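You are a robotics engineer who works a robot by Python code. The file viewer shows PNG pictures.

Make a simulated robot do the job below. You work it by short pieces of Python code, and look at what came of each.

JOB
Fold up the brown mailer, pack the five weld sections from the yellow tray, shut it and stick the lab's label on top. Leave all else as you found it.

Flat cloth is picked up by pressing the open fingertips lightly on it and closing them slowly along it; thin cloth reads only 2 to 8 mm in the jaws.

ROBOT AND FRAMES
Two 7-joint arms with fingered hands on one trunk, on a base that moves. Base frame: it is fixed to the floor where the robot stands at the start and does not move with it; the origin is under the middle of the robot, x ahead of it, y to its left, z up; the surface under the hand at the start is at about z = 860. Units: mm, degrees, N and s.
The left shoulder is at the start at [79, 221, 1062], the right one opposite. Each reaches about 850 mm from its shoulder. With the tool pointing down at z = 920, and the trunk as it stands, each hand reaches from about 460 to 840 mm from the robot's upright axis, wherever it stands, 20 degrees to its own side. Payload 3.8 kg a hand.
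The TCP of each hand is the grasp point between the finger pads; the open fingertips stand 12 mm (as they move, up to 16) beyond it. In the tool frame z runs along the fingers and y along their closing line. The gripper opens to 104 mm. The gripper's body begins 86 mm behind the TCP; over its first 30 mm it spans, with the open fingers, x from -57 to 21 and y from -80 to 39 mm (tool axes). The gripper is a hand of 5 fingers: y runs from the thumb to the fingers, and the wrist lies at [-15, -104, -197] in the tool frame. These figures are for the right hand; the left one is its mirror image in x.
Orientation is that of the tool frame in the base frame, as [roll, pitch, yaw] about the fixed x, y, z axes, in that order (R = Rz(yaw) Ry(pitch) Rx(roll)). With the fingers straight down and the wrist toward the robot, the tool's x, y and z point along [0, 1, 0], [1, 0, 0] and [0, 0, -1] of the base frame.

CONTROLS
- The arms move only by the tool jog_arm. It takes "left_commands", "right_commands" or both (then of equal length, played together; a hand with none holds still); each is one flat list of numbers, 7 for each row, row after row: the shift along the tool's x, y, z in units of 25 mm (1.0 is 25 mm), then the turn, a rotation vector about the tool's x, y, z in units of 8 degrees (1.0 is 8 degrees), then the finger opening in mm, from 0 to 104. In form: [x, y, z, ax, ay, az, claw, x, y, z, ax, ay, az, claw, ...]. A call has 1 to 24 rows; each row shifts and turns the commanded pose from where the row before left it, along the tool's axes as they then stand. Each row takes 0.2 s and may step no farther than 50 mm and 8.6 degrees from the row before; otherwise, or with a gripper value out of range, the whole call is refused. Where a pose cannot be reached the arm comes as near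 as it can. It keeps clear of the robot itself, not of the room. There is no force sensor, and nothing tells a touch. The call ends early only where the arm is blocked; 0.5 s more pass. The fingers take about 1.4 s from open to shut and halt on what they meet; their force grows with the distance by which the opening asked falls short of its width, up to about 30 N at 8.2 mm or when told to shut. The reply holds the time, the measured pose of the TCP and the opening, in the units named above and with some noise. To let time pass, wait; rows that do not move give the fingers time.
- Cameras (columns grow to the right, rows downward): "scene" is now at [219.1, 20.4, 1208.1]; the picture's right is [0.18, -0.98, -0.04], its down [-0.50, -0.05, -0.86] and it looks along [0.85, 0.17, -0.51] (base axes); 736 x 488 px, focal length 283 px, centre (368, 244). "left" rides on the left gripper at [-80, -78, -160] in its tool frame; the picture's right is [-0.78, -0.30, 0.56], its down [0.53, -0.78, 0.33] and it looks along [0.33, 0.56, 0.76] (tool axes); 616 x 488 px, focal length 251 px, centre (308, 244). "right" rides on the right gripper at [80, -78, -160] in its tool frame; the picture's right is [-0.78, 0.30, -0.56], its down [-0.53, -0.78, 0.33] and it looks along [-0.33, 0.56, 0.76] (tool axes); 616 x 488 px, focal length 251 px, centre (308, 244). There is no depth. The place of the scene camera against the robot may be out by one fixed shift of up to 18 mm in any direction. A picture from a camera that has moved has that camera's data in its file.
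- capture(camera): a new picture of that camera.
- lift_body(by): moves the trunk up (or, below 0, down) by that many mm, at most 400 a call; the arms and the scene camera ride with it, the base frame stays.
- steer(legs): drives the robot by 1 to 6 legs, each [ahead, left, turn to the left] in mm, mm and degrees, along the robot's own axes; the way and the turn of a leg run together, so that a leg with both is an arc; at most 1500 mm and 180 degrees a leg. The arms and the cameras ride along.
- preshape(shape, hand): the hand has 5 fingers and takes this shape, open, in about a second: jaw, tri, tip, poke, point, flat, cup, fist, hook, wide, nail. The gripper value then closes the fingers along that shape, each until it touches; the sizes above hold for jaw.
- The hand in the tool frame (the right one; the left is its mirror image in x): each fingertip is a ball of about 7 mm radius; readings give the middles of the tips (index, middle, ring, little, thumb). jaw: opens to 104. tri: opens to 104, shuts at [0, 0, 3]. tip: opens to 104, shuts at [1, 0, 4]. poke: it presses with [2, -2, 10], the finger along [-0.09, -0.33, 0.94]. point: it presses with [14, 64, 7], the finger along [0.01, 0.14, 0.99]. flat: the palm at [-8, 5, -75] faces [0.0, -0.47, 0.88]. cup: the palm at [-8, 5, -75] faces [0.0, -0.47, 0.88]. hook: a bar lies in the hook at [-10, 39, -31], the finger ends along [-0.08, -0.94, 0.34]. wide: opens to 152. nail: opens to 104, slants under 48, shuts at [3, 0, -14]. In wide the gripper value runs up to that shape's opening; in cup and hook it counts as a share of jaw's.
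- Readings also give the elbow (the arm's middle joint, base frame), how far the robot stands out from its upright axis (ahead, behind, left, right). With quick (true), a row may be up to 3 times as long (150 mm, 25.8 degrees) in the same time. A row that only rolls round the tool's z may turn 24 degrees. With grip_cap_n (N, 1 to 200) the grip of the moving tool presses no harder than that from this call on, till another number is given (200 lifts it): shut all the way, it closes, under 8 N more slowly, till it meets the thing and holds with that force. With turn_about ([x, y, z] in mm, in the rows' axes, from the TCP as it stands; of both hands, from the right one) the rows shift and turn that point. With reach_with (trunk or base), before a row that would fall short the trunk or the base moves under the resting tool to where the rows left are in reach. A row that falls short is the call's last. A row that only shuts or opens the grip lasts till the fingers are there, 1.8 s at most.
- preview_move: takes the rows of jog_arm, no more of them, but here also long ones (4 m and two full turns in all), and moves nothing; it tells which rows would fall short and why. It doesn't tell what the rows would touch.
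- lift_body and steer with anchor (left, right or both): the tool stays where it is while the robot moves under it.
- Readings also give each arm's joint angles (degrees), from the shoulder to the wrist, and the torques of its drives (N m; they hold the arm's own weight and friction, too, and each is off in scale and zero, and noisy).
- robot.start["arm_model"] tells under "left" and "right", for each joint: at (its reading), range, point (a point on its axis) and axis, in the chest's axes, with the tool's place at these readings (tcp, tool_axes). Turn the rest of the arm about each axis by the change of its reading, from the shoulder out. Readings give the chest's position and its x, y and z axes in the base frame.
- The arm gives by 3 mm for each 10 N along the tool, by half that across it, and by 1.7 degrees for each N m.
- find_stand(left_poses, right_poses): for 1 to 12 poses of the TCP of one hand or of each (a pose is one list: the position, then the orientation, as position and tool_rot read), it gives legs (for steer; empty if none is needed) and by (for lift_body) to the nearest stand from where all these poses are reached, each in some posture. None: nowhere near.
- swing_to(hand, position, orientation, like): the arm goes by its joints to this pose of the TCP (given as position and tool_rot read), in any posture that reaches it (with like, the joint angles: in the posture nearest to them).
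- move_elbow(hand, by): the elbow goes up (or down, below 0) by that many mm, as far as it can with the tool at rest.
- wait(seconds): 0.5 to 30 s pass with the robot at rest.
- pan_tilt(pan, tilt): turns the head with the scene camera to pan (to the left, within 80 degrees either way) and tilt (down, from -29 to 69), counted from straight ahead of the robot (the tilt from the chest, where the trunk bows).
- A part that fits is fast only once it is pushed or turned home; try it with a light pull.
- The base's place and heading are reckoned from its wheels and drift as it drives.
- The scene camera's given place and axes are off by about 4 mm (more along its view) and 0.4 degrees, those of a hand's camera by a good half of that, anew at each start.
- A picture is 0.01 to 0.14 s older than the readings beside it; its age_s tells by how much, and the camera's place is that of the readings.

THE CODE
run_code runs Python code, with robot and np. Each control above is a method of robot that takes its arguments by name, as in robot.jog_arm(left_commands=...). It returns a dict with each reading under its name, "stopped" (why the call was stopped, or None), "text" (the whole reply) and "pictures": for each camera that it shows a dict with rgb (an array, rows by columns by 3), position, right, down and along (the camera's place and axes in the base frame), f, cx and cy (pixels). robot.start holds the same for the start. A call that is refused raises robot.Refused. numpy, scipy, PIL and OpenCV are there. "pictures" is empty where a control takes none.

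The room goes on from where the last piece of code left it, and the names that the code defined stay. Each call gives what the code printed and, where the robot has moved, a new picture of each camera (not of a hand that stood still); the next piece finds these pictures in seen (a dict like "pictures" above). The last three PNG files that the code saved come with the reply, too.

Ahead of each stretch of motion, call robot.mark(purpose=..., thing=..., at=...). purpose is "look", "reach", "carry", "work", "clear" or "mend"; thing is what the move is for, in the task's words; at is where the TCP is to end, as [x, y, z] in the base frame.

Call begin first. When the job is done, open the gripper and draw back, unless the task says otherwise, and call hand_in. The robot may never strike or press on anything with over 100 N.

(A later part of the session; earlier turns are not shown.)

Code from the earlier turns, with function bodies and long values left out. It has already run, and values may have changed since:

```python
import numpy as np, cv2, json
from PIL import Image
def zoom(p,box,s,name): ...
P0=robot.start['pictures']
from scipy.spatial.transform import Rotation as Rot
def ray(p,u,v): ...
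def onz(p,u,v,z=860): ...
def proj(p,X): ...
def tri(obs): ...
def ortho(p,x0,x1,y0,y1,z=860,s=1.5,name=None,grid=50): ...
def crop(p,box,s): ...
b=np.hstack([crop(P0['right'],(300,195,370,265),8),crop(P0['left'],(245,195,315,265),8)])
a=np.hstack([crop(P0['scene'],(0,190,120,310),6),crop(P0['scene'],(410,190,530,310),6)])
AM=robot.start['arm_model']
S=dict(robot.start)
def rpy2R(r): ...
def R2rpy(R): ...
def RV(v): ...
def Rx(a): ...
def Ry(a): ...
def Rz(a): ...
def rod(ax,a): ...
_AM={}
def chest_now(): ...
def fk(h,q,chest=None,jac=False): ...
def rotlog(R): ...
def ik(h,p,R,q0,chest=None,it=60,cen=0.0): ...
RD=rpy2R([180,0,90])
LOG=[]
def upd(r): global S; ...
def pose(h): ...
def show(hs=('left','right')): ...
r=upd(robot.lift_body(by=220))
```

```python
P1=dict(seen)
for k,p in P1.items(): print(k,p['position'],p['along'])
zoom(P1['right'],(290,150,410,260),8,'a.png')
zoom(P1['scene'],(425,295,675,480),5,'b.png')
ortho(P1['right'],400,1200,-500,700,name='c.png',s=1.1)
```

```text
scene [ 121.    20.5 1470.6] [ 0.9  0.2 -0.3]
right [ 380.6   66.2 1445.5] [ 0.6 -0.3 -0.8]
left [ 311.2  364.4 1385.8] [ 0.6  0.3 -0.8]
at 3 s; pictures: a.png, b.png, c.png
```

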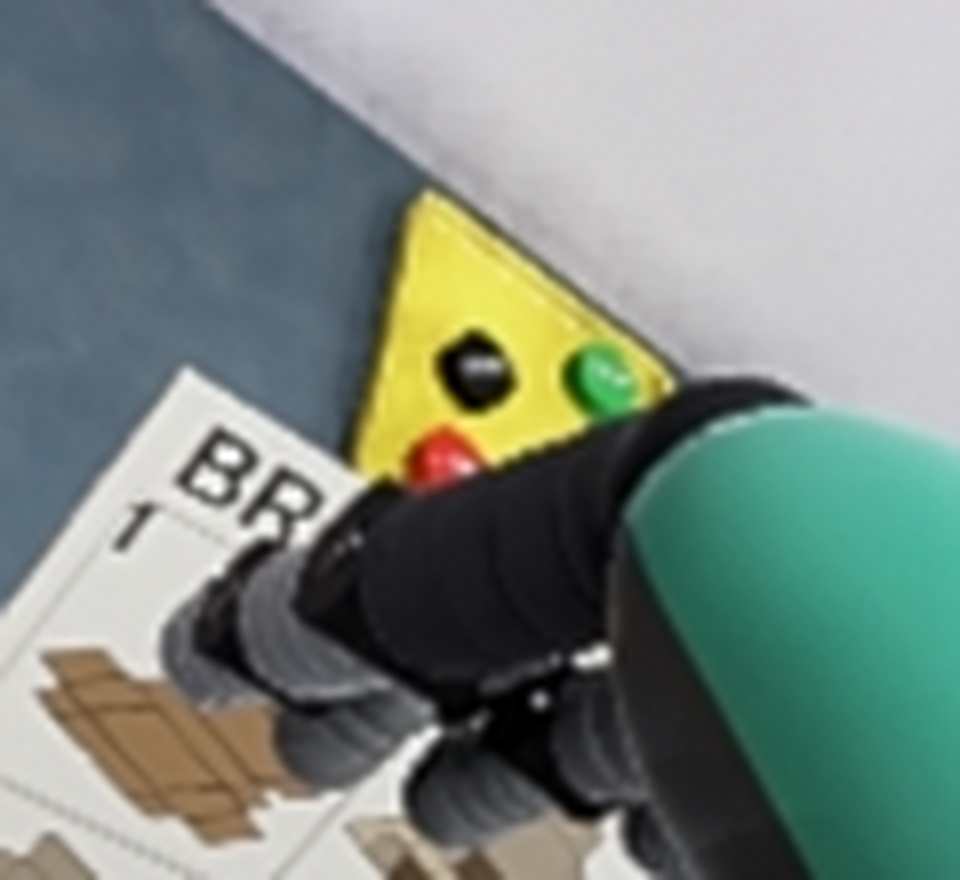

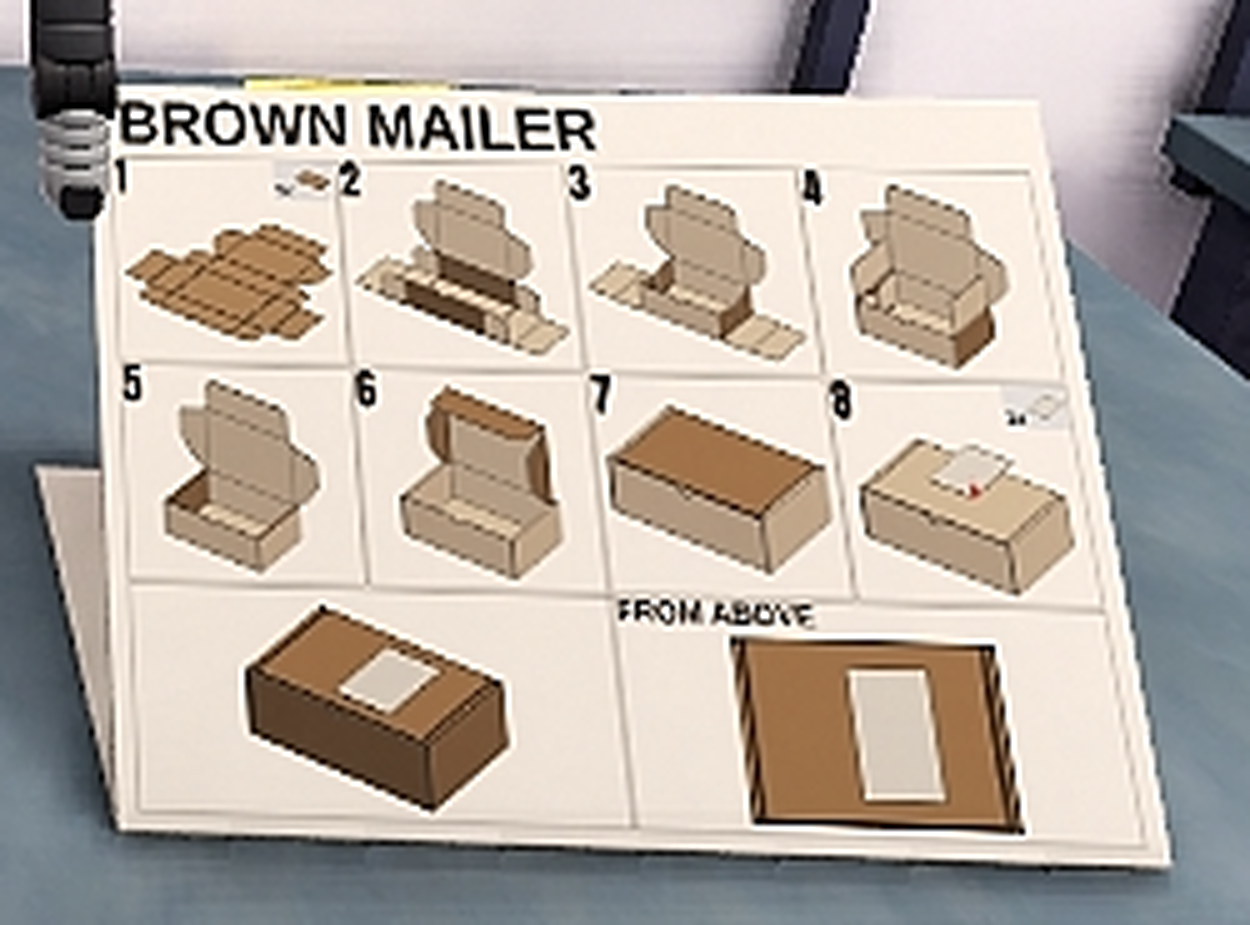

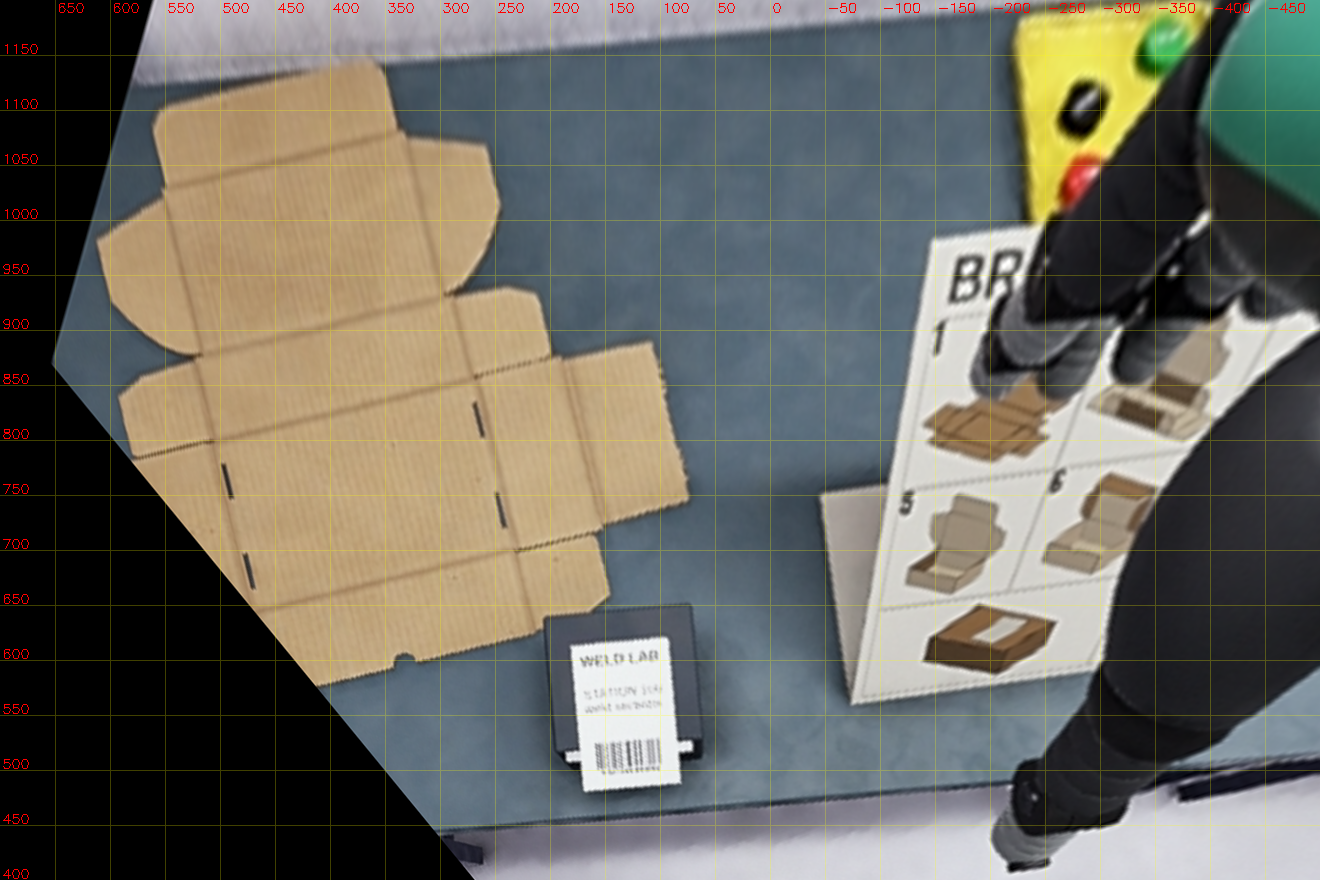

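```python
def orthoB(p,c,th,u0,u1,v0,v1,z=862,s=2,name=None,grid=20):
    us=u1-(np.arange(int((u1-u0)*s))+.5)/s; vs=v1-(np.arange(int((v1-v0)*s))+.5)/s
    U,V=np.meshgrid(us,vs,indexing='ij'); ct,st=np.cos(np.radians(th)),np.sin(np.radians(th))
    W=np.stack([c[0]+U*ct-V*st,c[1]+U*st+V*ct,np.full_like(U,z)],-1)
    uv=proj(p,W).astype(np.float32)
    im=cv2.remap(p['rgb'],uv[...,0]-0.5,uv[...,1]-0.5,cv2.INTER_CUBIC).copy()
    if grid:
        ov=im.copy()
        for x in range(int(np.ceil(u0/grid))*grid,int(u1),grid):
            r=int((u1-x)*s); cv2.line(ov,(0,r),(im.shape[1],r),(0,255,255),1)
            for t in (im,ov): cv2.putText(t,str(x),(2,r-2),0,0.4,(255,0,0),1)
        for y in range(int(np.ceil(v0/grid))*grid,int(v1),grid):
            cc=int((v1-y)*s); cv2.line(ov,(cc,0),(cc,im.shape[0]),(0,255,255),1)
            for t in (im,ov): cv2.putText(t,str(y),(cc+2,12),0,0.4,(255,0,0),1)
        im=cv2.addWeighted(im,0.82,ov,0.18,0)
    if name: Image.fromarray(im).save(name)
    return im
orthoB(P1['right'],(750,372),13.6,-180,400,-300,300,name='a.png');
orthoB(P0['left'],(745,374),13.6,-180,400,-300,300,name='b.png');
orthoB(P1['left'],(745,374),13.6,-180,400,-300,300,name='c.png');
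```

```text
at 3 s; pictures: a.png, b.png, c.png
```

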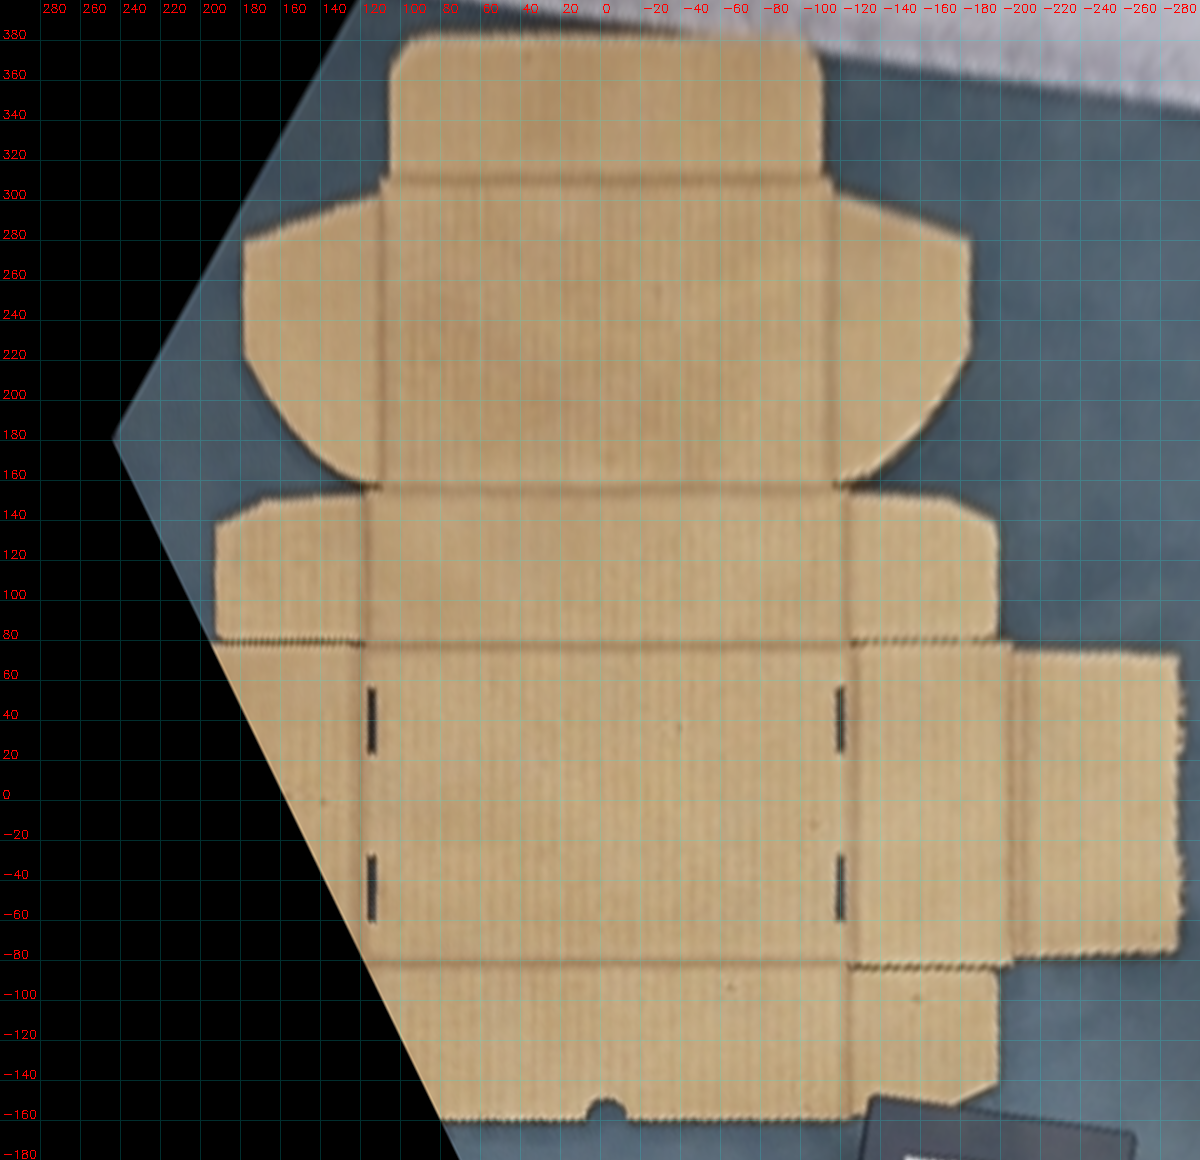

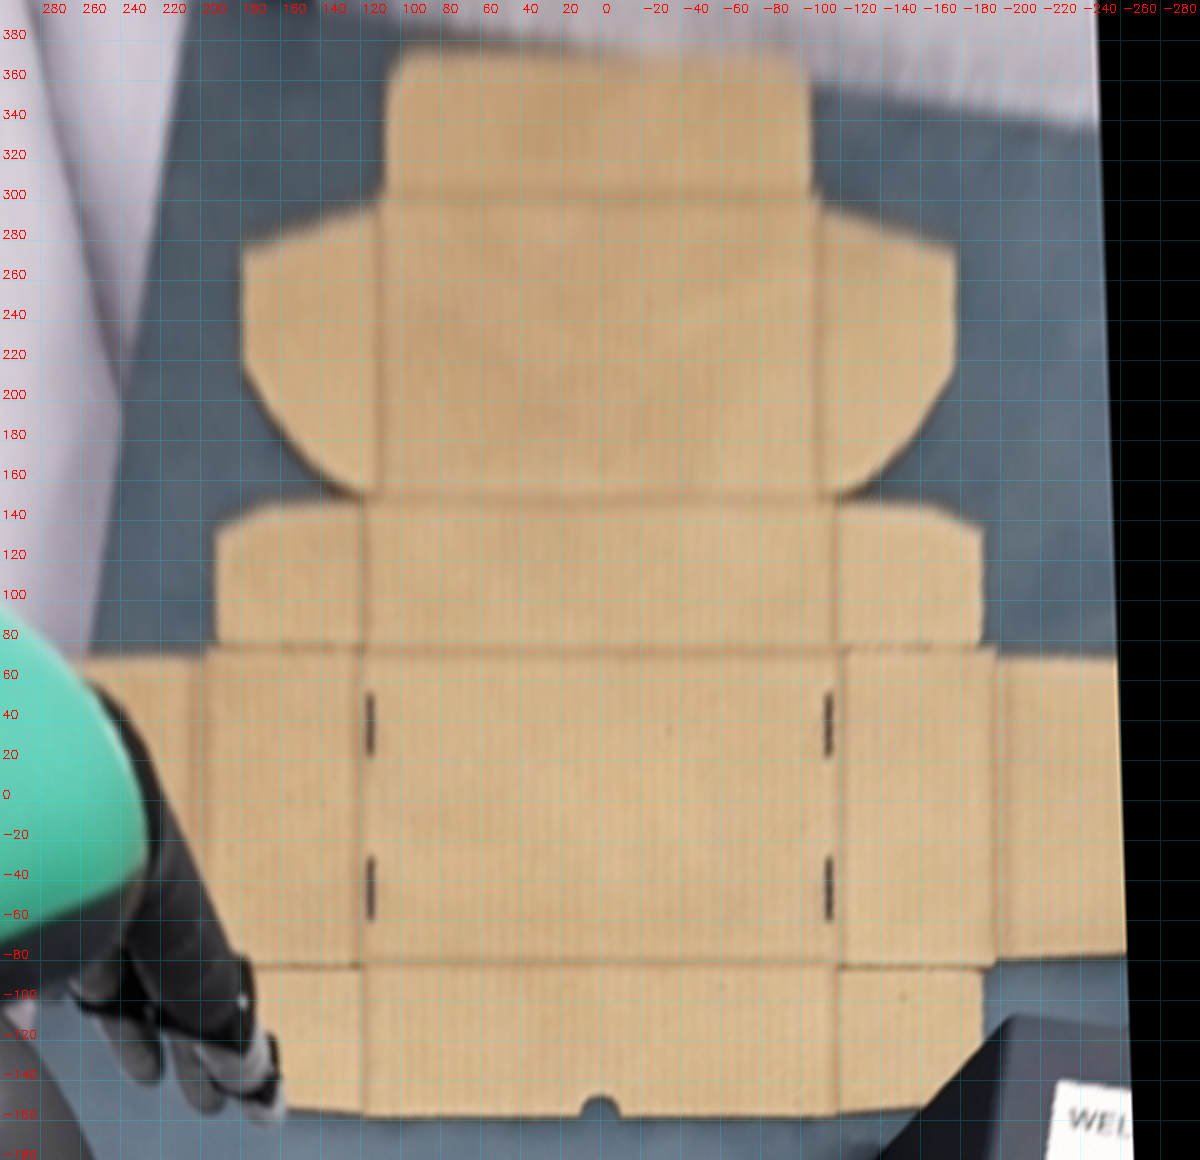

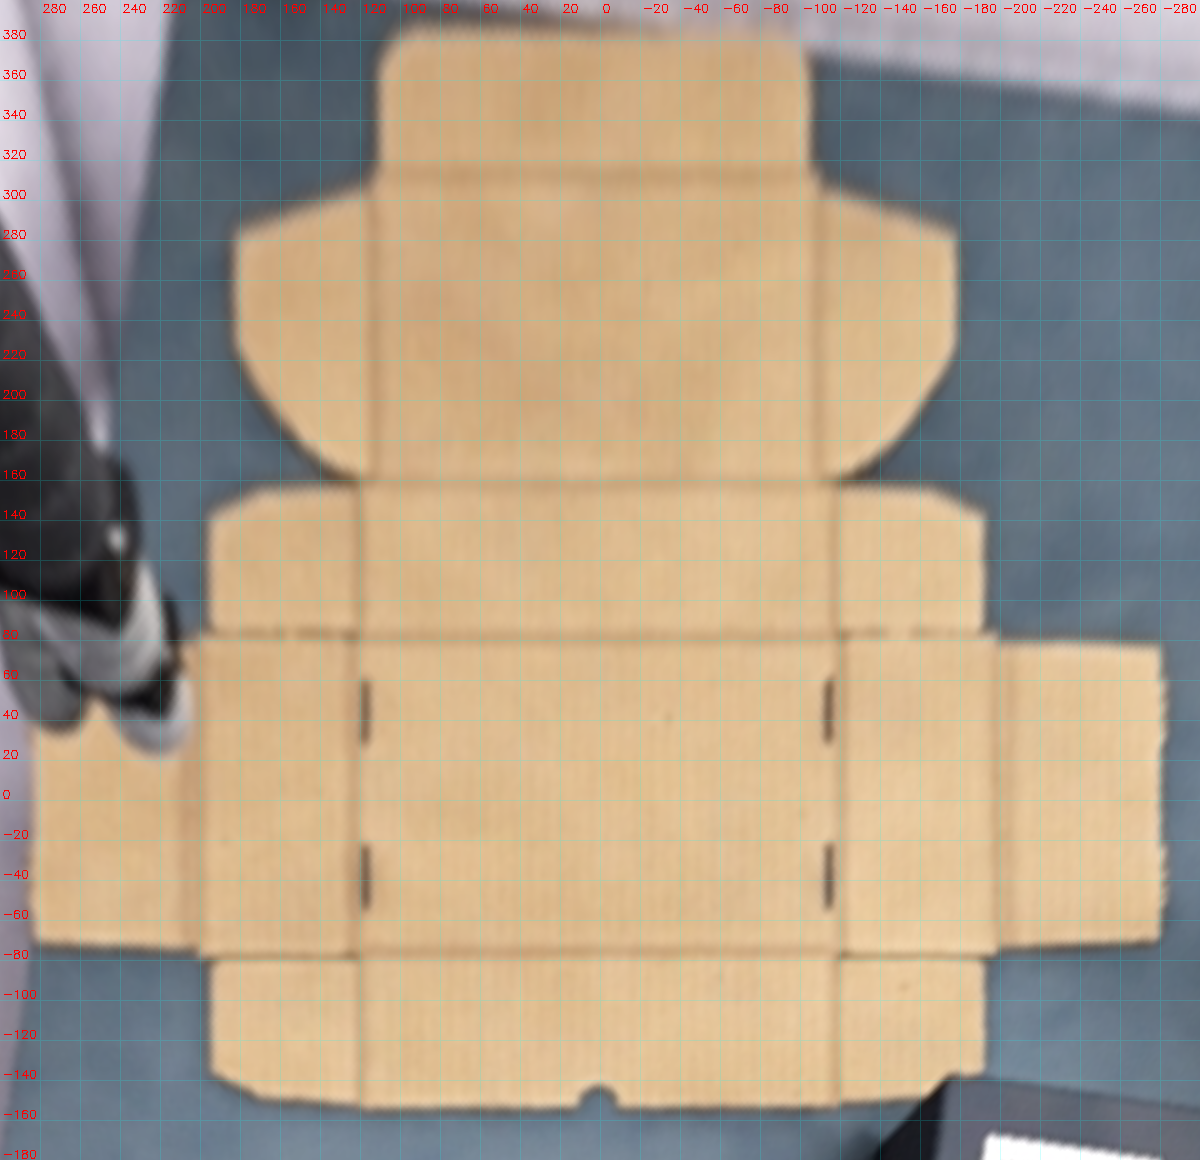

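```python
def gz(p,box,s,step=10):
    im=crop(p,box,s).copy()
    ov=im.copy()
    for x in range(int(np.ceil(box[0]/step))*step,box[2],step):
        c=int((x-box[0])*s); cv2.line(ov,(c,0),(c,im.shape[0]),(0,255,255),1)
        for t in (im,ov): cv2.putText(t,str(x),(c+1,11),0,0.38,(255,0,0),1)
    for y in range(int(np.ceil(box[1]/step))*step,box[3],step):
        r=int((y-box[1])*s); cv2.line(ov,(0,r),(im.shape[1],r),(0,255,255),1)
        for t in (im,ov): cv2.putText(t,str(y),(1,r-1),0,0.38,(255,0,0),1)
    return cv2.addWeighted(im,0.8,ov,0.2,0)
def save(name,*ims):
    H=max(i.shape[0] for i in ims)
    Image.fromarray(np.hstack([np.pad(i,((0,H-i.shape[0]),(0,4),(0,0))) for i in ims])).save(name)
save('a.png',gz(P0['right'],(80,115,250,270),5),gz(P1['left'],(460,90,616,215),5))
save('b.png',gz(P0['scene'],(290,250,395,350),6),gz(P1['right'],(95,195,210,300),6))
X,e=tri([(P0['right'],418,109),(P1['right'],313.5,196),(P1['scene'],444,312.5)]);print('card top left',X,e)
X,e=tri([(P0['right'],561,253.5),(P1['scene'],632.5,315)]);print('card top right',X,e)
print(onz(P1['scene'],448.5,461),onz(P1['scene'],659,468),onz(P1['scene'],432,388))
print('table',onz(P1['scene'],109,476),onz(P1['scene'],262,302),onz(P1['scene'],736,424),onz(P1['right'],423,402))
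```

```text
card top left [ 707.5  -48.4 1125.6] [array([-0. , -0.8]), array([-1.3, -0. ]), array([ 1.2, -0.3])]
card top right [ 752.8 -447.4 1131.1] [array([ 1. , -1.3]), array([0.7, 1.2])]
[565.6 -65.4 860. ] [ 627.8 -484.1  860. ] [755.7 -37.5 860. ]
table [415.  602.1 860. ] [1105.2  670.3  860. ] [ 773.3 -738.   860. ] [ 543.  -778.9  860. ]
at 3 s; pictures: a.png, b.png
```

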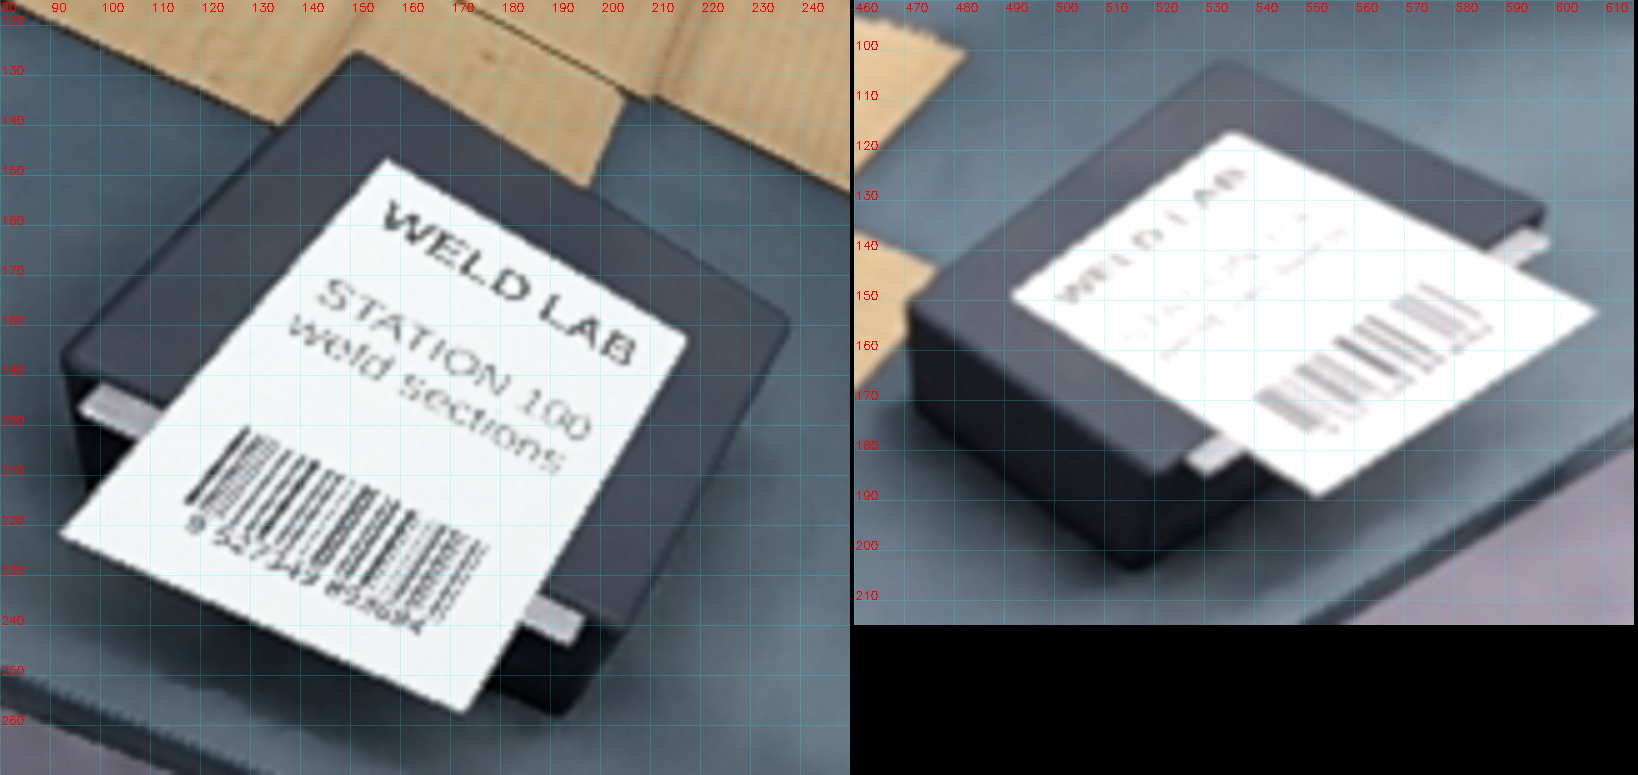

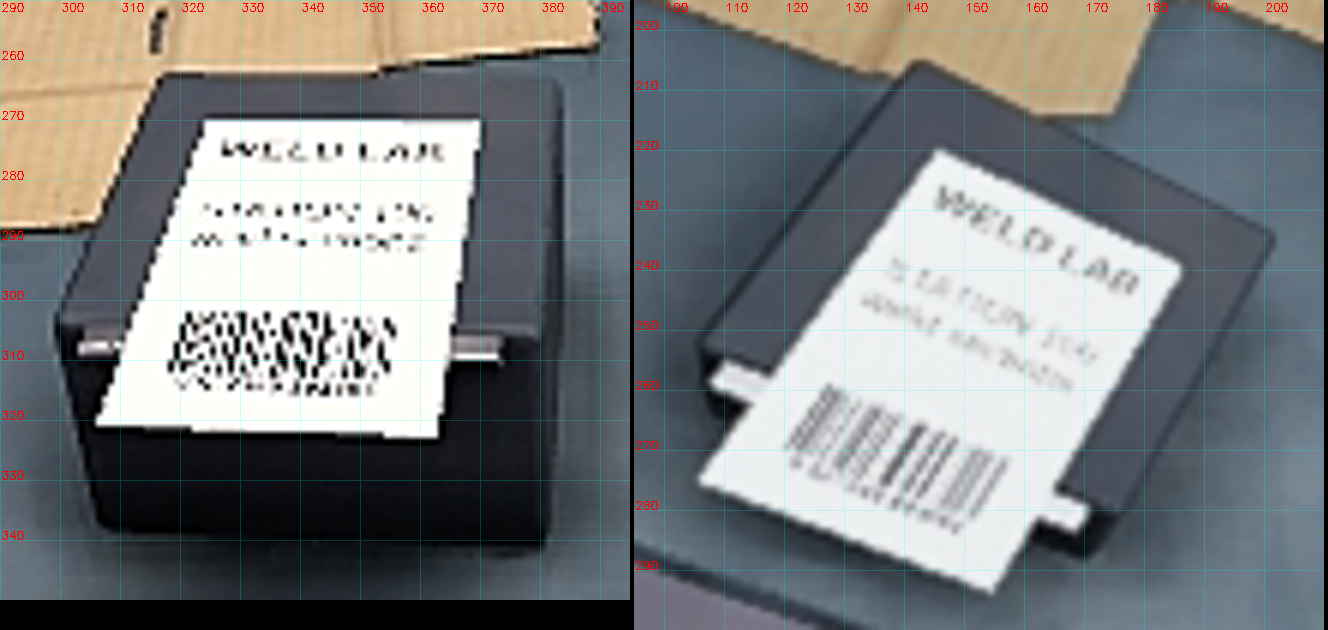

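```python
lab=[[(157.3,146.5),(491,149),(324.3,270),(145.3,219.7)],[(217.7,183),(535.5,116),(370.2,270.3),(186.5,239.2)],[(173,257.6),(609,152.5),(363,323),(154.7,294)],[(91.6,221.8),(552.6,189.5),(305.8,321),(105.5,275.2)]]
cams=[P0['right'],P1['left'],P0['scene'],P1['right']]
LAB=[]
for l in lab:
    X,e=tri([(c,*uv) for c,uv in zip(cams,l)]); LAB.append(X); print(X,e)
LAB=np.array(LAB); print(np.linalg.norm(LAB-np.roll(LAB,1,0),axis=1))
for l in [[(151.5,124.5),(470,151),(317,262),(142.5,204.8)],[(238.5,179),(534,101.5),(383,263),(202,234)],[(92,186),(521,184),(299,304),(105.5,252)]]:
    print('printer',tri([(c,*uv) for c,uv in zip(cams,l)]))
# slot centroids
BC=np.array([748.,372.]);BTH=13.6;ZT=860.
def b2w(P):
    P=np.asarray(P,float); return P@Rz(BTH).T+np.r_[BC,ZT]
def w2b(P): return (np.asarray(P,float)-np.r_[BC,ZT])@Rz(BTH)
def slot_px(p,W,r=None):
    uv=proj(p,W)
    if not(8<uv[0]<p['rgb'].shape[1]-8 and 8<uv[1]<480): return None
    g=p['rgb'][...,0].astype(float)
    d=np.linalg.norm(W-p['position']); r=int(p['f']*26/d)+2
    for _ in range(3):
        x0,y0=int(uv[0])-r,int(uv[1])-r
        if x0<0 or y0<0: return None
        w=g[y0:y0+2*r+1,x0:x0+2*r+1]; med=np.median(w); ww=np.clip(med*0.78-w,0,None)
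        if ww.sum()==0: return None
        yy,xx=np.mgrid[:w.shape[0],:w.shape[1]]
        uv=np.array([x0+(ww*xx).sum()/ww.sum()+.5,y0+(ww*yy).sum()/ww.sum()+.5])
    return uv
for su in (42,-42):
  for sv in (116,-116):
    obs=[];nm=[]
    for n,P in (('0',P0),('1',P1)):
        for k,p in P.items():
            uv=slot_px(p,b2w([su,sv,2]))
            if uv is not None: obs.append((p,*uv)); nm.append(k+n)
    X,e=tri(obs); print(su,sv,X,dict(zip(nm,e)))
```

```text
[587.1 172.1 929.7] [array([-0.5, -0.7]), array([ 1.5, -0.9]), array([1.1, 1.4]), array([-1.3, -1.6])]
[594.5  94.  929.2] [array([-0.7, -1.5]), array([ 2.2, -1.5]), array([1.4, 1.9]), array([-1.2, -1.5])]
[477.8  83.5 928.4] [array([-0.4, -2.3]), array([ 4.6, -1.3]), array([1.8, 2.7]), array([-1.6, -2.2])]
[470.5 161.5 928.9] [array([ 0.8, -2. ]), array([ 3.1, -0.9]), array([0.8, 2.5]), array([-1.9, -2. ])]
[117.1  78.5 117.2  78.3]
printer (array([610.6, 194. , 927.9]), [array([-0.1,  0.1]), array([ 1.2, -1.6]), array([0.7, 1.6]), array([-1.8, -1.8])])
printer (array([622.4,  75.7, 926.8]), [array([-1. , -1.3]), array([ 1.9, -1.7]), array([1.6, 1.6]), array([-1.2, -1.4])])
printer (array([502.3, 183.8, 929.5]), [array([ 1.2, -1.3]), array([ 1.9, -0.2]), array([0.8, 1.3]), array([-1.7, -1.4])])
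42 116 [763.1 497.2 862.3] {'scene0': array([-0.4,  1.2]), 'left0': array([-2.2, -1.9]), 'scene1': array([0.7, 2.7]), 'right1': array([-2.1, -2.4]), 'left1': array([-0.1, -1.1])}
42 -116 [824.4 269.6 855.9] {'scene0': array([1.2, 0.6]), 'right0': array([0.2, 0.8]), 'left0': array([-1.3, -1.3]), 'scene1': array([-1.1,  1.7]), 'right1': array([-0.8, -1.1]), 'left1': array([ 0.2, -1.4])}
-42 116 [680.9 478.2 858.3] {'scene0': array([ 2.9, -2.4]), 'left0': array([0.8, 1.8]), 'scene1': array([-1. ,  0.8]), 'right1': array([-2.5, -0.9]), 'left1': array([ 0.4, -0.2])}
-42 -116 [748.4 249.6 837.4] {'scene0': array([-2. , -9.7]), 'right0': array([2. , 6.8]), 'left0': array([0.1, 5.7]), 'scene1': array([0.9, 1.3]), 'right1': array([0.8, 0.7]), 'left1': array([0.5, 1.6])}
at 3 s; pictures: none, as the robot has not moved
```

```python
def orthoP(p,O,ea,eb,a0,a1,b0,b1,s=3,grid=20):
    # image columns along ea (a0..a1), rows along eb (b0..b1)
    A,B=np.meshgrid(a0+(np.arange(int((a1-a0)*s))+.5)/s,b0+(np.arange(int((b1-b0)*s))+.5)/s)
    W=np.asarray(O,float)+A[...,None]*np.asarray(ea,float)+B[...,None]*np.asarray(eb,float)
    uv=proj(p,W).astype(np.float32)
    im=cv2.remap(p['rgb'],uv[...,0]-0.5,uv[...,1]-0.5,cv2.INTER_CUBIC).copy()
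    if grid:
        ov=im.copy()
        for x in range(int(np.ceil(b0/grid))*grid,int(b1),grid):
            r=int((x-b0)*s); cv2.line(ov,(0,r),(im.shape[1],r),(0,255,255),1)
            for t in (im,ov): cv2.putText(t,str(x),(2,r-2),0,0.4,(255,0,0),1)
        for y in range(int(np.ceil(a0/grid))*grid,int(a1),grid):
            cc=int((y-a0)*s); cv2.line(ov,(cc,0),(cc,im.shape[0]),(0,255,255),1)
            for t in (im,ov): cv2.putText(t,str(y),(cc+2,12),0,0.4,(255,0,0),1)
        im=cv2.addWeighted(im,0.75,ov,0.25,0)
    return im
p,R=pose('left')
def gam(im,g=0.55): return (255*(im/255.)**g).astype(np.uint8)
a=orthoP(P1['scene'],p,R[:,1],R[:,2],-170,100,-230,40,s=3.5)
p,R=pose('right')
b=orthoP(P1['scene'],p+R[:,1]*-70,-R[:,0],R[:,2],-130,100,-260,40,s=3.2)
save('a.png',gam(a),gam(b))
```

```text
at 3 s; pictures: a.png
```

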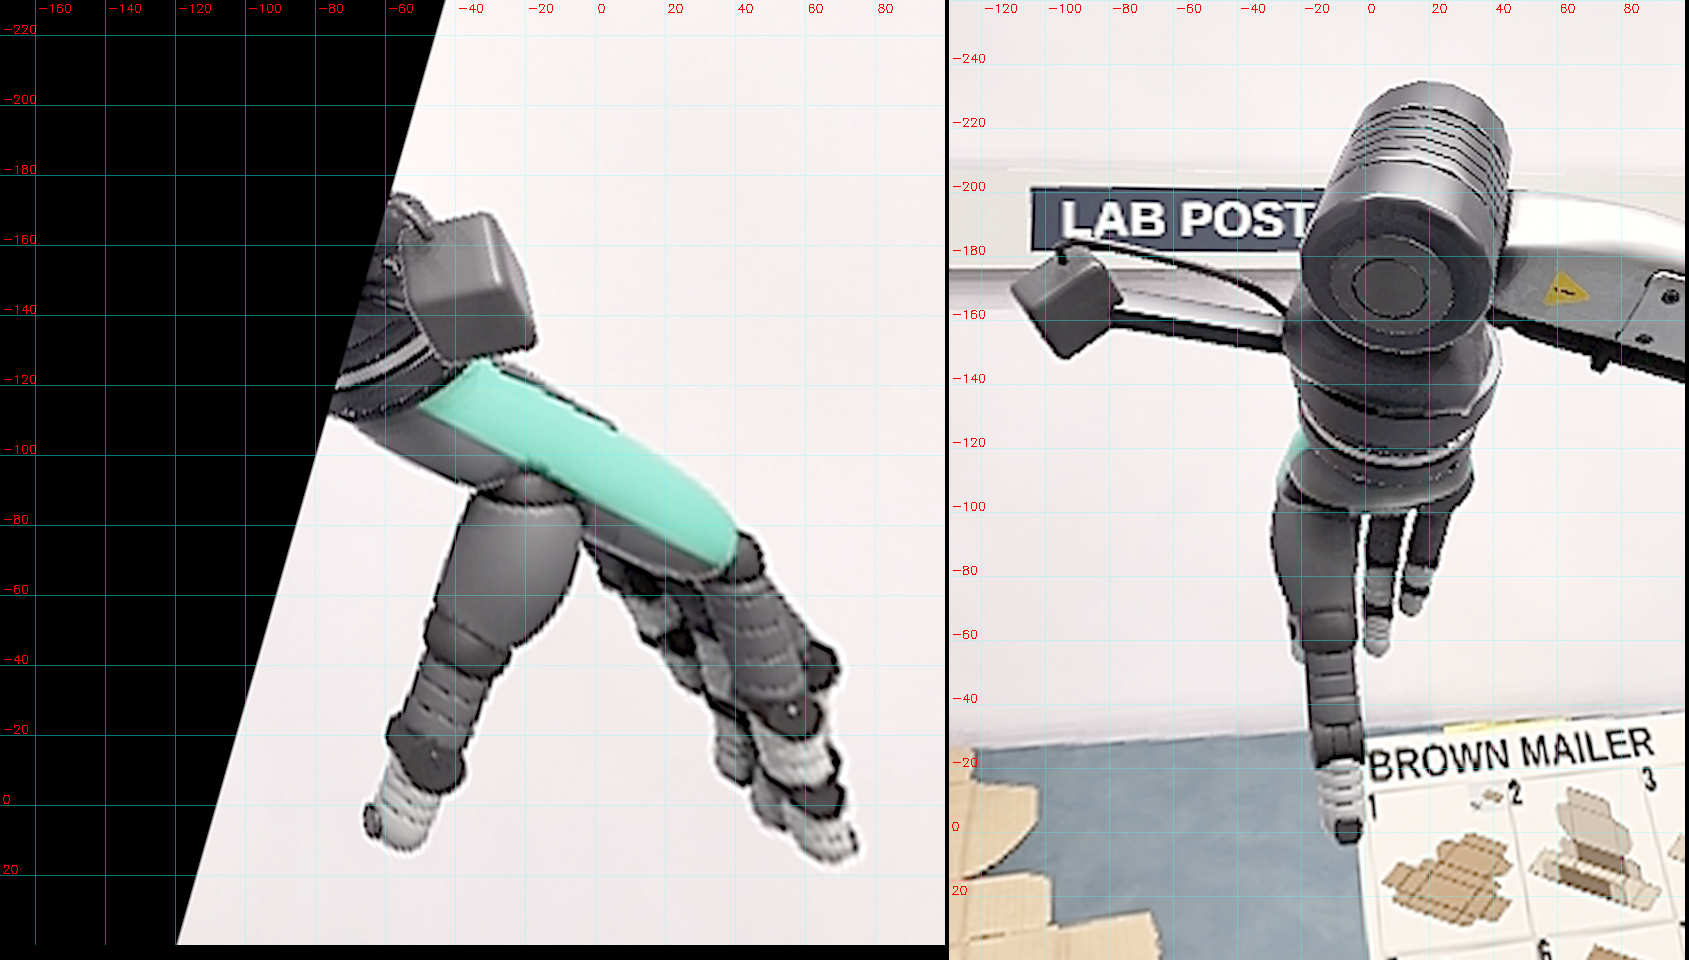

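```python
robot.mark(purpose='look',thing='brown mailer',at=[456,-14,1286])
r=upd(robot.pan_tilt(pan=8,tilt=58)); P2=dict(r['pictures']); print(P2.keys(), P2['scene']['position'],P2['scene']['along'])
```

```text
Traceback (most recent call last):
  File "code12", line 3, in <module>
    r=upd(robot.pan_tilt(pan=8,tilt=58)); P2=dict(r['pictures']); print(P2.keys(), P2['scene']['position'],P2['scene']['along'])
                                                                                   ~~^^^^^^^^^
KeyError: 'scene'
at 5 s; pictures: scene
```

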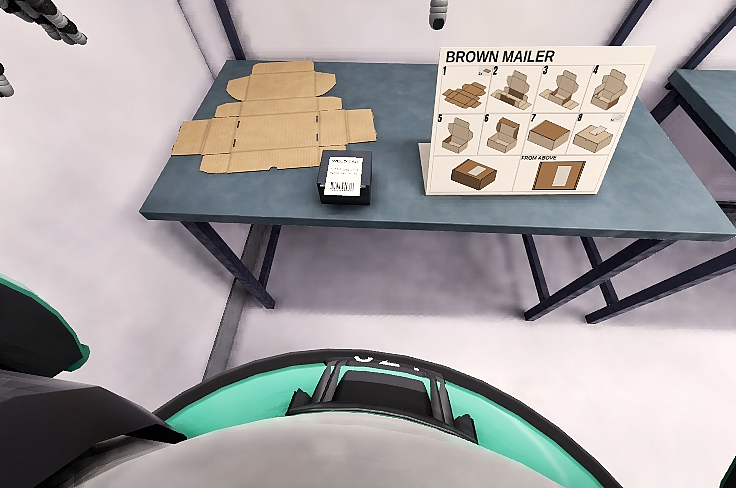

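```python
P2=dict(seen)
print(onz(P2['scene'],139,212),onz(P2['scene'],736,233),onz(P2['scene'],668,77),'legs',onz(P2['scene'],270,307,0),onz(P2['scene'],530,320,0),onz(P2['scene'],590,322,0))
def ORI(yaw=0,pitch=0,roll=0,lean=0,side=0,th=None):
    # pitch: fingers forward (in hand's own heading); roll: fingers to the left; lean/side: the same in box axes after yaw
    return Rz(BTH if th is None else th)@Ry(-lean)@Rx(side)@Rz(yaw)@Ry(-pitch)@Rx(roll)@RD
def chest_at(x,y,hd,z):
    f=(1298-z)/226; bow=1.3+f*12.8; cx=-26.6+f*62.4
    return np.array([x,y,0])+Rz(hd)@np.array([cx,0,z]),Rz(hd)@Ry(bow)
QN={'left':np.array([35,20,-10,95,90,-60,0.]),'right':np.array([35,20,-10,95,90,-60,0.])}
for h in QN:
    p,R,pts=fk(h,QN[h],chest_at(0,0,0,1298)); print(h,p,R2rpy(R),pts[3],pts[5])
def ikfam(h,p,R,chest=None,n=25,seed=0):
    rng=np.random.default_rng(seed); m=_AM[h]; out=[]
    for i in range(n):
        q0=rng.uniform(m['rng'][:,0]*.6,m['rng'][:,1]*.6); q0[3]=rng.uniform(40,120)
        q,e,a,pts=ik(h,p,R,q0,chest)
        if e<1 and a<.5: out.append((q,pts))
    return out
ch=chest_at(240,205,13.6,1298)
for h,pp,o in (('right',(-135,-55,-5),ORI(15,10)),('left',(20,60,14),ORI(-35))):
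    F=ikfam(h,b2w(pp),o,ch,40); F.sort(key=lambda t:t[1][3][2])
    print(h)
    for q,pts in F: print(q,pts[3])
```

```text
[417.9 612.8 860. ] [ 549.8 -763.2  860. ] [1204.9 -863.   860. ] legs [474.1 574.7   0. ] [ 590.2 -724.7    0. ] [  621.2 -1016.2     0. ]
left [ 535.7   49.5 1224.3] [130.8  47.3  28.8] [ 190.6  316.1 1083.8] [ 471.7  262.7 1246.9]
right [ 535.6  -49.8 1224.2] [130.7 -47.3 151.2] [ 190.5 -316.3 1083.8] [ 471.7 -262.9 1246.8]
right
[ -8.4   5.2 -30.9 110.7 -15.1 -54.7  19.7] [ 283.7  -23.6 1005.1]
[ -7.5   6.7 -32.  110.7 -14.9 -55.1  21.6] [ 289.7  -29.4 1005.1]
[ -6.8   7.8 -32.9 110.7 -14.7 -55.5  23. ] [ 294.4  -33.9 1005.3]
[ -5.3  10.  -34.7 110.7 -14.4 -56.1  25.8] [ 303.8  -42.2 1006. ]
[ -1.8  14.5 -38.8 110.7 -13.5 -57.3  31.7] [ 324.9  -59.  1009.2]
[ -13.4   -4.2  -25.   110.6  163.    52.2 -171. ] [ 250.4   14.9 1009.7]
[ -13.4   -4.2  -25.   110.6  163.    52.2 -171. ] [ 250.4   14.9 1009.7]
[ -13.4   -4.2  -25.   110.6  163.    52.2 -171. ] [ 250.4   14.9 1009.7]
[ -1.3  15.1 -39.4 110.7 -13.4 -57.5  32.5] [ 327.9  -61.2 1009.8]
[  1.2  18.  -42.3 110.7 -12.7 -58.2  36.4] [ 342.4  -71.  1013.4]
[-15.   -8.  -22.4 110.7 -16.1 -51.1   3.6] [ 239.4   30.8 1013.7]
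[-15.3  -8.6 -22.1 110.7 -16.2 -51.    2.9] [ 238.    33.  1014.3]
[  2.6  19.4 -43.9 110.7 -12.4 -58.6  38.4] [ 350.   -75.8 1015.7]
[-16.4 -11.5 -20.4 110.7 -16.2 -50.2  -0.5] [ 230.5   45.2 1018.2]
[  5.2  21.8 -46.8 110.7 -11.7 -59.2  41.9] [ 363.6  -83.5 1020.2]
[  6.4  22.8 -48.1 110.7 -11.4 -59.5  43.5] [ 369.8  -86.8 1022.5]
[  9.1  24.9 -51.1 110.7 -10.7 -60.1  46.8] [ 382.9  -93.1 1027.9]
[-18.5 -17.3 -17.3 110.7 -16.1 -48.6  -7.6] [ 217.5   70.  1027.9]
[-19.2 -19.6 -16.1 110.7 -16.  -48.1 -10.4] [ 213.2   79.7 1032.3]
[-19.6 -20.9 -15.5 110.7 -15.9 -47.7 -11.9] [ 211.    84.9 1034.8]
[ 12.4  27.2 -54.8 110.7  -9.9 -60.7  50.6] [ 398.1  -99.3 1034.9]
[-19.6 -21.2 -15.3 110.7 -15.9 -47.6 -12.3] [ 210.5   86.3 1035.5]
[-19.7 -21.4 -15.2 110.7 -15.9 -47.6 -12.6] [ 210.1   87.4 1036. ]
[-19.8 -21.6 -15.1 110.7 -15.9 -47.6 -12.7] [ 209.9   87.8 1036.3]
[-19.8 -21.7 -15.1 110.7 -15.9 -47.5 -12.9] [ 209.6   88.5 1036.6]
[ 13.2  27.6 -55.6 110.7  -9.7 -60.8  51.5] [ 401.6 -100.6 1036.6]
[-19.9 -22.  -14.9 110.7 -15.9 -47.4 -13.3] [ 209.2   89.7 1037.2]
[-19.9 -22.  -14.9 110.7 -15.9 -47.4 -13.3] [ 209.2   89.7 1037.2]
[ 20.5  31.4 -63.6 110.7  -7.9 -61.8  59. ] [ 431.4 -109.4 1053.2]
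[ 30.6  34.6 -74.5 110.7  -5.6 -62.8  68.2] [ 467.1 -114.3 1077.7]
left
[ 23.1  -7.3   0.5  78.8  13.9 -70.  -35.8] [ 340.9  418.9 1039.5]
[ 24.2   3.5 -11.6  78.8  23.3 -66.9 -26. ] [ 334.3  467.2 1039.8]
[  24.3    4.   -12.2   78.8 -156.2   66.7  154.6] [ 334.1  469.7 1040.1]
[ 24.9   6.5 -15.1  78.8  25.9 -65.7 -23.2] [ 333.5  481.2 1042.2]
[ 25.1   7.2 -16.   78.8  26.6 -65.4 -22.5] [ 333.4  484.5 1042.9]
[ 25.1   7.3 -16.1  78.8  26.6 -65.4 -22.4] [ 333.4  484.8 1042.9]
[ 23.5 -12.7   6.6  78.8   9.2 -71.  -40.9] [ 346.3  395.6 1043.9]
[ 23.6 -14.    8.1  78.8   8.  -71.1 -42.1] [ 347.8  390.1 1045.5]
[ 23.8 -15.2   9.5  78.8   6.9 -71.3 -43.2] [ 349.3  385.  1047.1]
[ 26.3  10.9 -20.5  78.8  29.7 -63.8 -19.1] [ 333.3  501.3 1047.5]
[ 26.5  11.4 -21.1  78.8  30.2 -63.5 -18.6] [ 333.4  503.6 1048.3]
[  26.9   12.4  -22.4   78.8 -149.    63.   162.3] [ 333.5  508.3 1049.9]
[ 24.3 -17.4  12.   78.8   4.9 -71.5 -45.3] [ 352.2  376.  1050.3]
[ 27.8  14.2 -24.8  78.8  32.6 -62.1 -16. ] [ 334.   516.6 1053.2]
[ 25.1 -20.4  15.8  78.8   2.1 -71.7 -48.3] [ 356.6  363.7 1055.7]
[ 25.1 -20.5  16.   78.8   2.  -71.7 -48.4] [ 356.8  363.1 1056. ]
[  29.8   18.1  -30.3   78.8 -143.9   59.9  167.7] [ 335.7  534.3 1061.7]
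[ 33.6  23.2 -38.5  78.8  40.8 -56.4  -7.2] [ 339.8  557.5 1076.7]
[ 34.9  24.7 -41.1  78.8  42.2 -55.3  -5.6] [ 341.5  564.1 1081.9]
[ 36.8  26.5 -44.7  78.8  44.  -53.8  -3.6] [ 343.9  572.4 1089.2]
[ 37.6  27.2 -46.1  78.8  44.7 -53.2  -2.9] [ 344.9  575.4 1092.2]
[ 39.6  28.8 -49.8  78.8  46.5 -51.6  -0.9] [ 347.7  582.8 1099.9]
[ 41.3  30.  -52.8  78.8  47.8 -50.4   0.6] [ 350.   588.1 1106.1]
[ 49.3  34.  -65.8  78.8  53.1 -44.9   6.6] [ 361.2  606.7 1134.2]
[  56.9   36.1  -77.5   78.8 -122.7   40.1 -168.3] [ 372.2  617.3 1159.8]
[ 66.8  36.8 -92.4  78.8  62.1 -33.8  17.7] [ 387.2  623.6 1192.1]
[ 69.2  36.7 -96.   78.8  63.2 -32.3  19.2] [ 391.  624. 1200.]
[  99.    20.5 -146.    78.8   67.    -6.3   54.2] [ 452.4  573.3 1310.7]
[  99.    20.5 -146.    78.8   67.    -6.3   54.2] [ 452.4  573.3 1310.7]
[  99.    20.5 -146.    78.8   66.9   -6.3   54.3] [ 452.4  573.3 1310.7]
at 5 s; pictures: none, as the robot has not moved
```

```python
from scipy.spatial.transform import Slerp
CMD={}
def sync(h,g=None):
    p,R=pose(h); CMD[h]=(p,R,CMD[h][2] if (g is None and h in CMD) else (g if g is not None else 104.))
sync('left',104.);sync('right',104.)
def mir(h,P):
    P=np.array(P,float)
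    if h=='left': P[...,0]*=-1
    return P
def handspheres(h,tips=None):
    # tool frame, returns centres, radii, names
    T=mir(h,np.array(S[h+'_fingertips'] if tips is None else tips,float))
    L=[((-15,-104,-197),44,'wrist'),((-15,-82,-168),33,'cuff'),((-15,-60,-138),32,'cuff'),((83,-84,-168),23,'cam'),((45,-82,-163),10,'cam')]
    for x in(-42,-18,7):
        for y,z in((-38,-110),(-15,-98),(8,-85),(22,-76)): L.append(((x,y if x>-40 or y<10 else 14,z),15,'palm'))
    tb=np.array([2,-20,-88.]); L.append((tb,17,'thumb'))
    for f,r in((.25,16),(.45,12),(.6,10),(.75,10),(.88,8),(1,7)):
        L.append((tb+(T[4]-tb)*f+np.array([0,-1,0])*np.sin(np.pi*f)*max(0,(97-np.linalg.norm(T[4]-tb)))**.5*3.5,r,'thumb'))
    for i,k in enumerate(([9,27,-72],[-10,28,-73],[-28,26,-74],[-45,20,-77])):
        k=np.array(k,float); d=T[i]-k; n=np.linalg.norm(d); ln=(85,88,83,68)[i]
        nr=np.array([0,d[2],-d[1]])/max(np.hypot(d[1],d[2]),1e-6); bul=0.42*np.sqrt(max(ln**2-n**2,0))
        for f in(0,.2,.4,.55,.7,.85,1): L.append((k+d*f+nr*bul*np.sin(np.pi*f),9-2*f,'f%d'%i))
    return mir(h,np.array([l[0] for l in L],float)),np.array([l[1] for l in L],float),[l[2] for l in L]
def armspheres(h,q,chest=None,tips=None):
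    p,R,pts=fk(h,q,chest); C,r,n=handspheres(h,tips); C=list(C@R.T+p); r=list(r); n=list(n)
    for f in np.linspace(0,1,7): C.append(pts[1]+(pts[3]-pts[1])*f); r.append(58); n.append('upper')
    for f in np.linspace(0.1,.9,9): C.append(pts[3]+(pts[5]-pts[3])*f); r.append(50-18*f); n.append('fore')
    return np.array(C),np.array(r),n
def sd_box(P,c,yaw,half):
    Q=np.abs((P-np.array(c,float))@Rz(yaw))-np.array(half,float)
    return np.linalg.norm(np.maximum(Q,0),axis=-1)+np.minimum(Q.max(-1),0)
def sd_poly(P,V):
    V=np.asarray(V,float); n=np.cross(V[1]-V[0],V[2]-V[0]); n/=np.linalg.norm(n)
    d=(P-V[0])@n; Q=P-d[:,None]*n; ins=np.ones(len(P),bool); best=np.full(len(P),1e9)
    for a,b in zip(V,np.roll(V,-1,0)):
        e=b-a; ins&=(np.cross(e,Q-a)@n)>=0
        t=np.clip((P-a)@e/(e@e),0,1); best=np.minimum(best,np.linalg.norm(P-a-t[:,None]*e,axis=1))
    return np.where(ins,np.abs(d),best)
CARD=np.array([[565,-66,858],[627,-482,858],[760,-455,1130],[704,-47,1128],[755,-40,858],[817,-456,858]],float)
ENV={'table':lambda P:sd_box(P,(815,-45,845),4.8,(342,690,14)),
     'printer':lambda P:sd_box(P,(562,129,894),5.3,(62,61,36)),
     'label':lambda P:sd_box(P,(532,128,929),5.3,(60,41,2)),
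     'card':lambda P:np.minimum(sd_poly(P,CARD[[0,1,2,3]]),sd_poly(P,CARD[[0,4,5,1]])),
     'wall':lambda P:(685+0.075*P[:,0]-P[:,1])*0.997}
def clear(h,q,chest=None,tips=None,skip=()):
    C,r,n=armspheres(h,q,chest,tips); out={}
    for k,f in ENV.items():
        if k in skip: continue
        d=f(C)-r; i=d.argmin(); out[k]=(round(float(d[i])),n[i])
    return out
def minclear(lst):
    out={}
    for i,c in enumerate(lst):
        for k,v in c.items():
            if k not in out or v[0]<out[k][0]: out[k]=(v[0],v[1],i)
    return out
ST=(240,205,13.6)
def from_stand(p,R,st=ST):
    x,y,hd=S['robot x, y, heading']; M=Rz(hd-st[2])
    return M@(p-np.array([st[0],st[1],0]))+np.array([x,y,0]),M@R
READY={}
for h,pp,o,q0 in (('right',(-140,-70,170),ORI(15,10),[10,25,-45,120,-10,-70,40]),('left',(-10,120,170),ORI(-30),[35,8,-10,100,20,-85,-20])):
    p,R=from_stand(b2w(pp),o); q,e,a,pts=ik(h,p,R,q0); READY[h]=(p,R,q)
    print(h,p,R2rpy(R),q,e,a,pts[3])
    qa=np.array(S[h+'_joint angles']); L=[]
    for f in np.linspace(0,1,9):
        qq=qa+(q-qa)*f; L.append(clear(h,qq)); print('   ',fk(h,qq)[0],fk(h,qq)[2][3])
    print(minclear(L))
    print('drive',minclear([clear(h,q,chest_at(3.5+f*236,205*f,13.6*f,1298)) for f in np.linspace(0,1,8)]))
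```

```text
right [ 396.5  -27.  1030. ] [170.   0. 105.] [ 16.2  21.5 -41.1 132.9   1.8 -88.4  34.5] 0.0015553916118029294 0.00035907755736792755 [ 110.5 -310.2 1035. ]
    [ 456.4  -14.7 1288.6] [ 276.9 -331.3 1378.7]
    [ 388.1  106.4 1260.6] [ 288.6 -328.2 1328.3]
    [ 320.7  180.  1309.2] [ 290.4 -325.3 1276.3]
    [ 311.2  191.7 1390.9] [ 282.3 -322.5 1224.6]
    [ 369.   154.4 1438.1] [ 264.3 -319.8 1175.2]
    [ 453.5   95.5 1405.2] [ 237.  -317.2 1129.9]
    [ 505.9   40.3 1295.4] [ 201.5 -314.8 1090.4]
    [ 487.3    0.5 1152.3] [ 158.8 -312.5 1058.4]
    [ 396.5  -27.  1030. ] [ 110.5 -310.2 1035. ]
{'table': (171, 'f1', 8), 'printer': (131, 'f0', 8), 'label': (133, 'f0', 8), 'card': (172, 'f2', 8), 'wall': (469, 'f0', 3)}
drive {'table': (126, 'upper', 7), 'printer': (79, 'thumb', 5), 'label': (78, 'thumb', 4), 'card': (146, 'f3', 2), 'wall': (407, 'cam', 7)}
left [ 526.5  163.  1030. ] [180.   0.  60.] [ 26.7   8.7  -4.9 103.1  25.4 -92.5 -16.9] 0.0001646513512935106 5.851596327383388e-05 [ 167.9  262.6 1050.3]
    [ 387.4  443.3 1229.1] [  77.8  477.7 1170.1]
    [ 409.4  432.6 1192.1] [  89.8  459.8 1144.4]
    [ 430.8  414.  1156.2] [ 102.2  438.7 1121.2]
    [ 451.4  387.7 1122.6] [ 114.7  414.6 1100.9]
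    [ 470.7  354.2 1092.7] [ 127.   387.9 1083.8]
    [ 488.3  314.  1067.5] [ 138.7  359.  1070. ]
    [ 503.8  268.1 1048.2] [ 149.7  328.2 1059.8]
    [ 516.7  217.4 1035.5] [ 159.5  295.9 1053.2]
    [ 526.5  163.  1030. ] [ 167.9  262.6 1050.3]
{'table': (160, 'f1', 8), 'printer': (89, 'f1', 8), 'label': (88, 'f1', 8), 'card': (191, 'f0', 8), 'wall': (155, 'upper', 0)}
drive {'table': (152, 'upper', 7), 'printer': (87, 'f1', 0), 'label': (86, 'f1', 0), 'card': (191, 'f0', 0), 'wall': (153, 'upper', 7)}
at 5 s; pictures: none, as the robot has not moved
```

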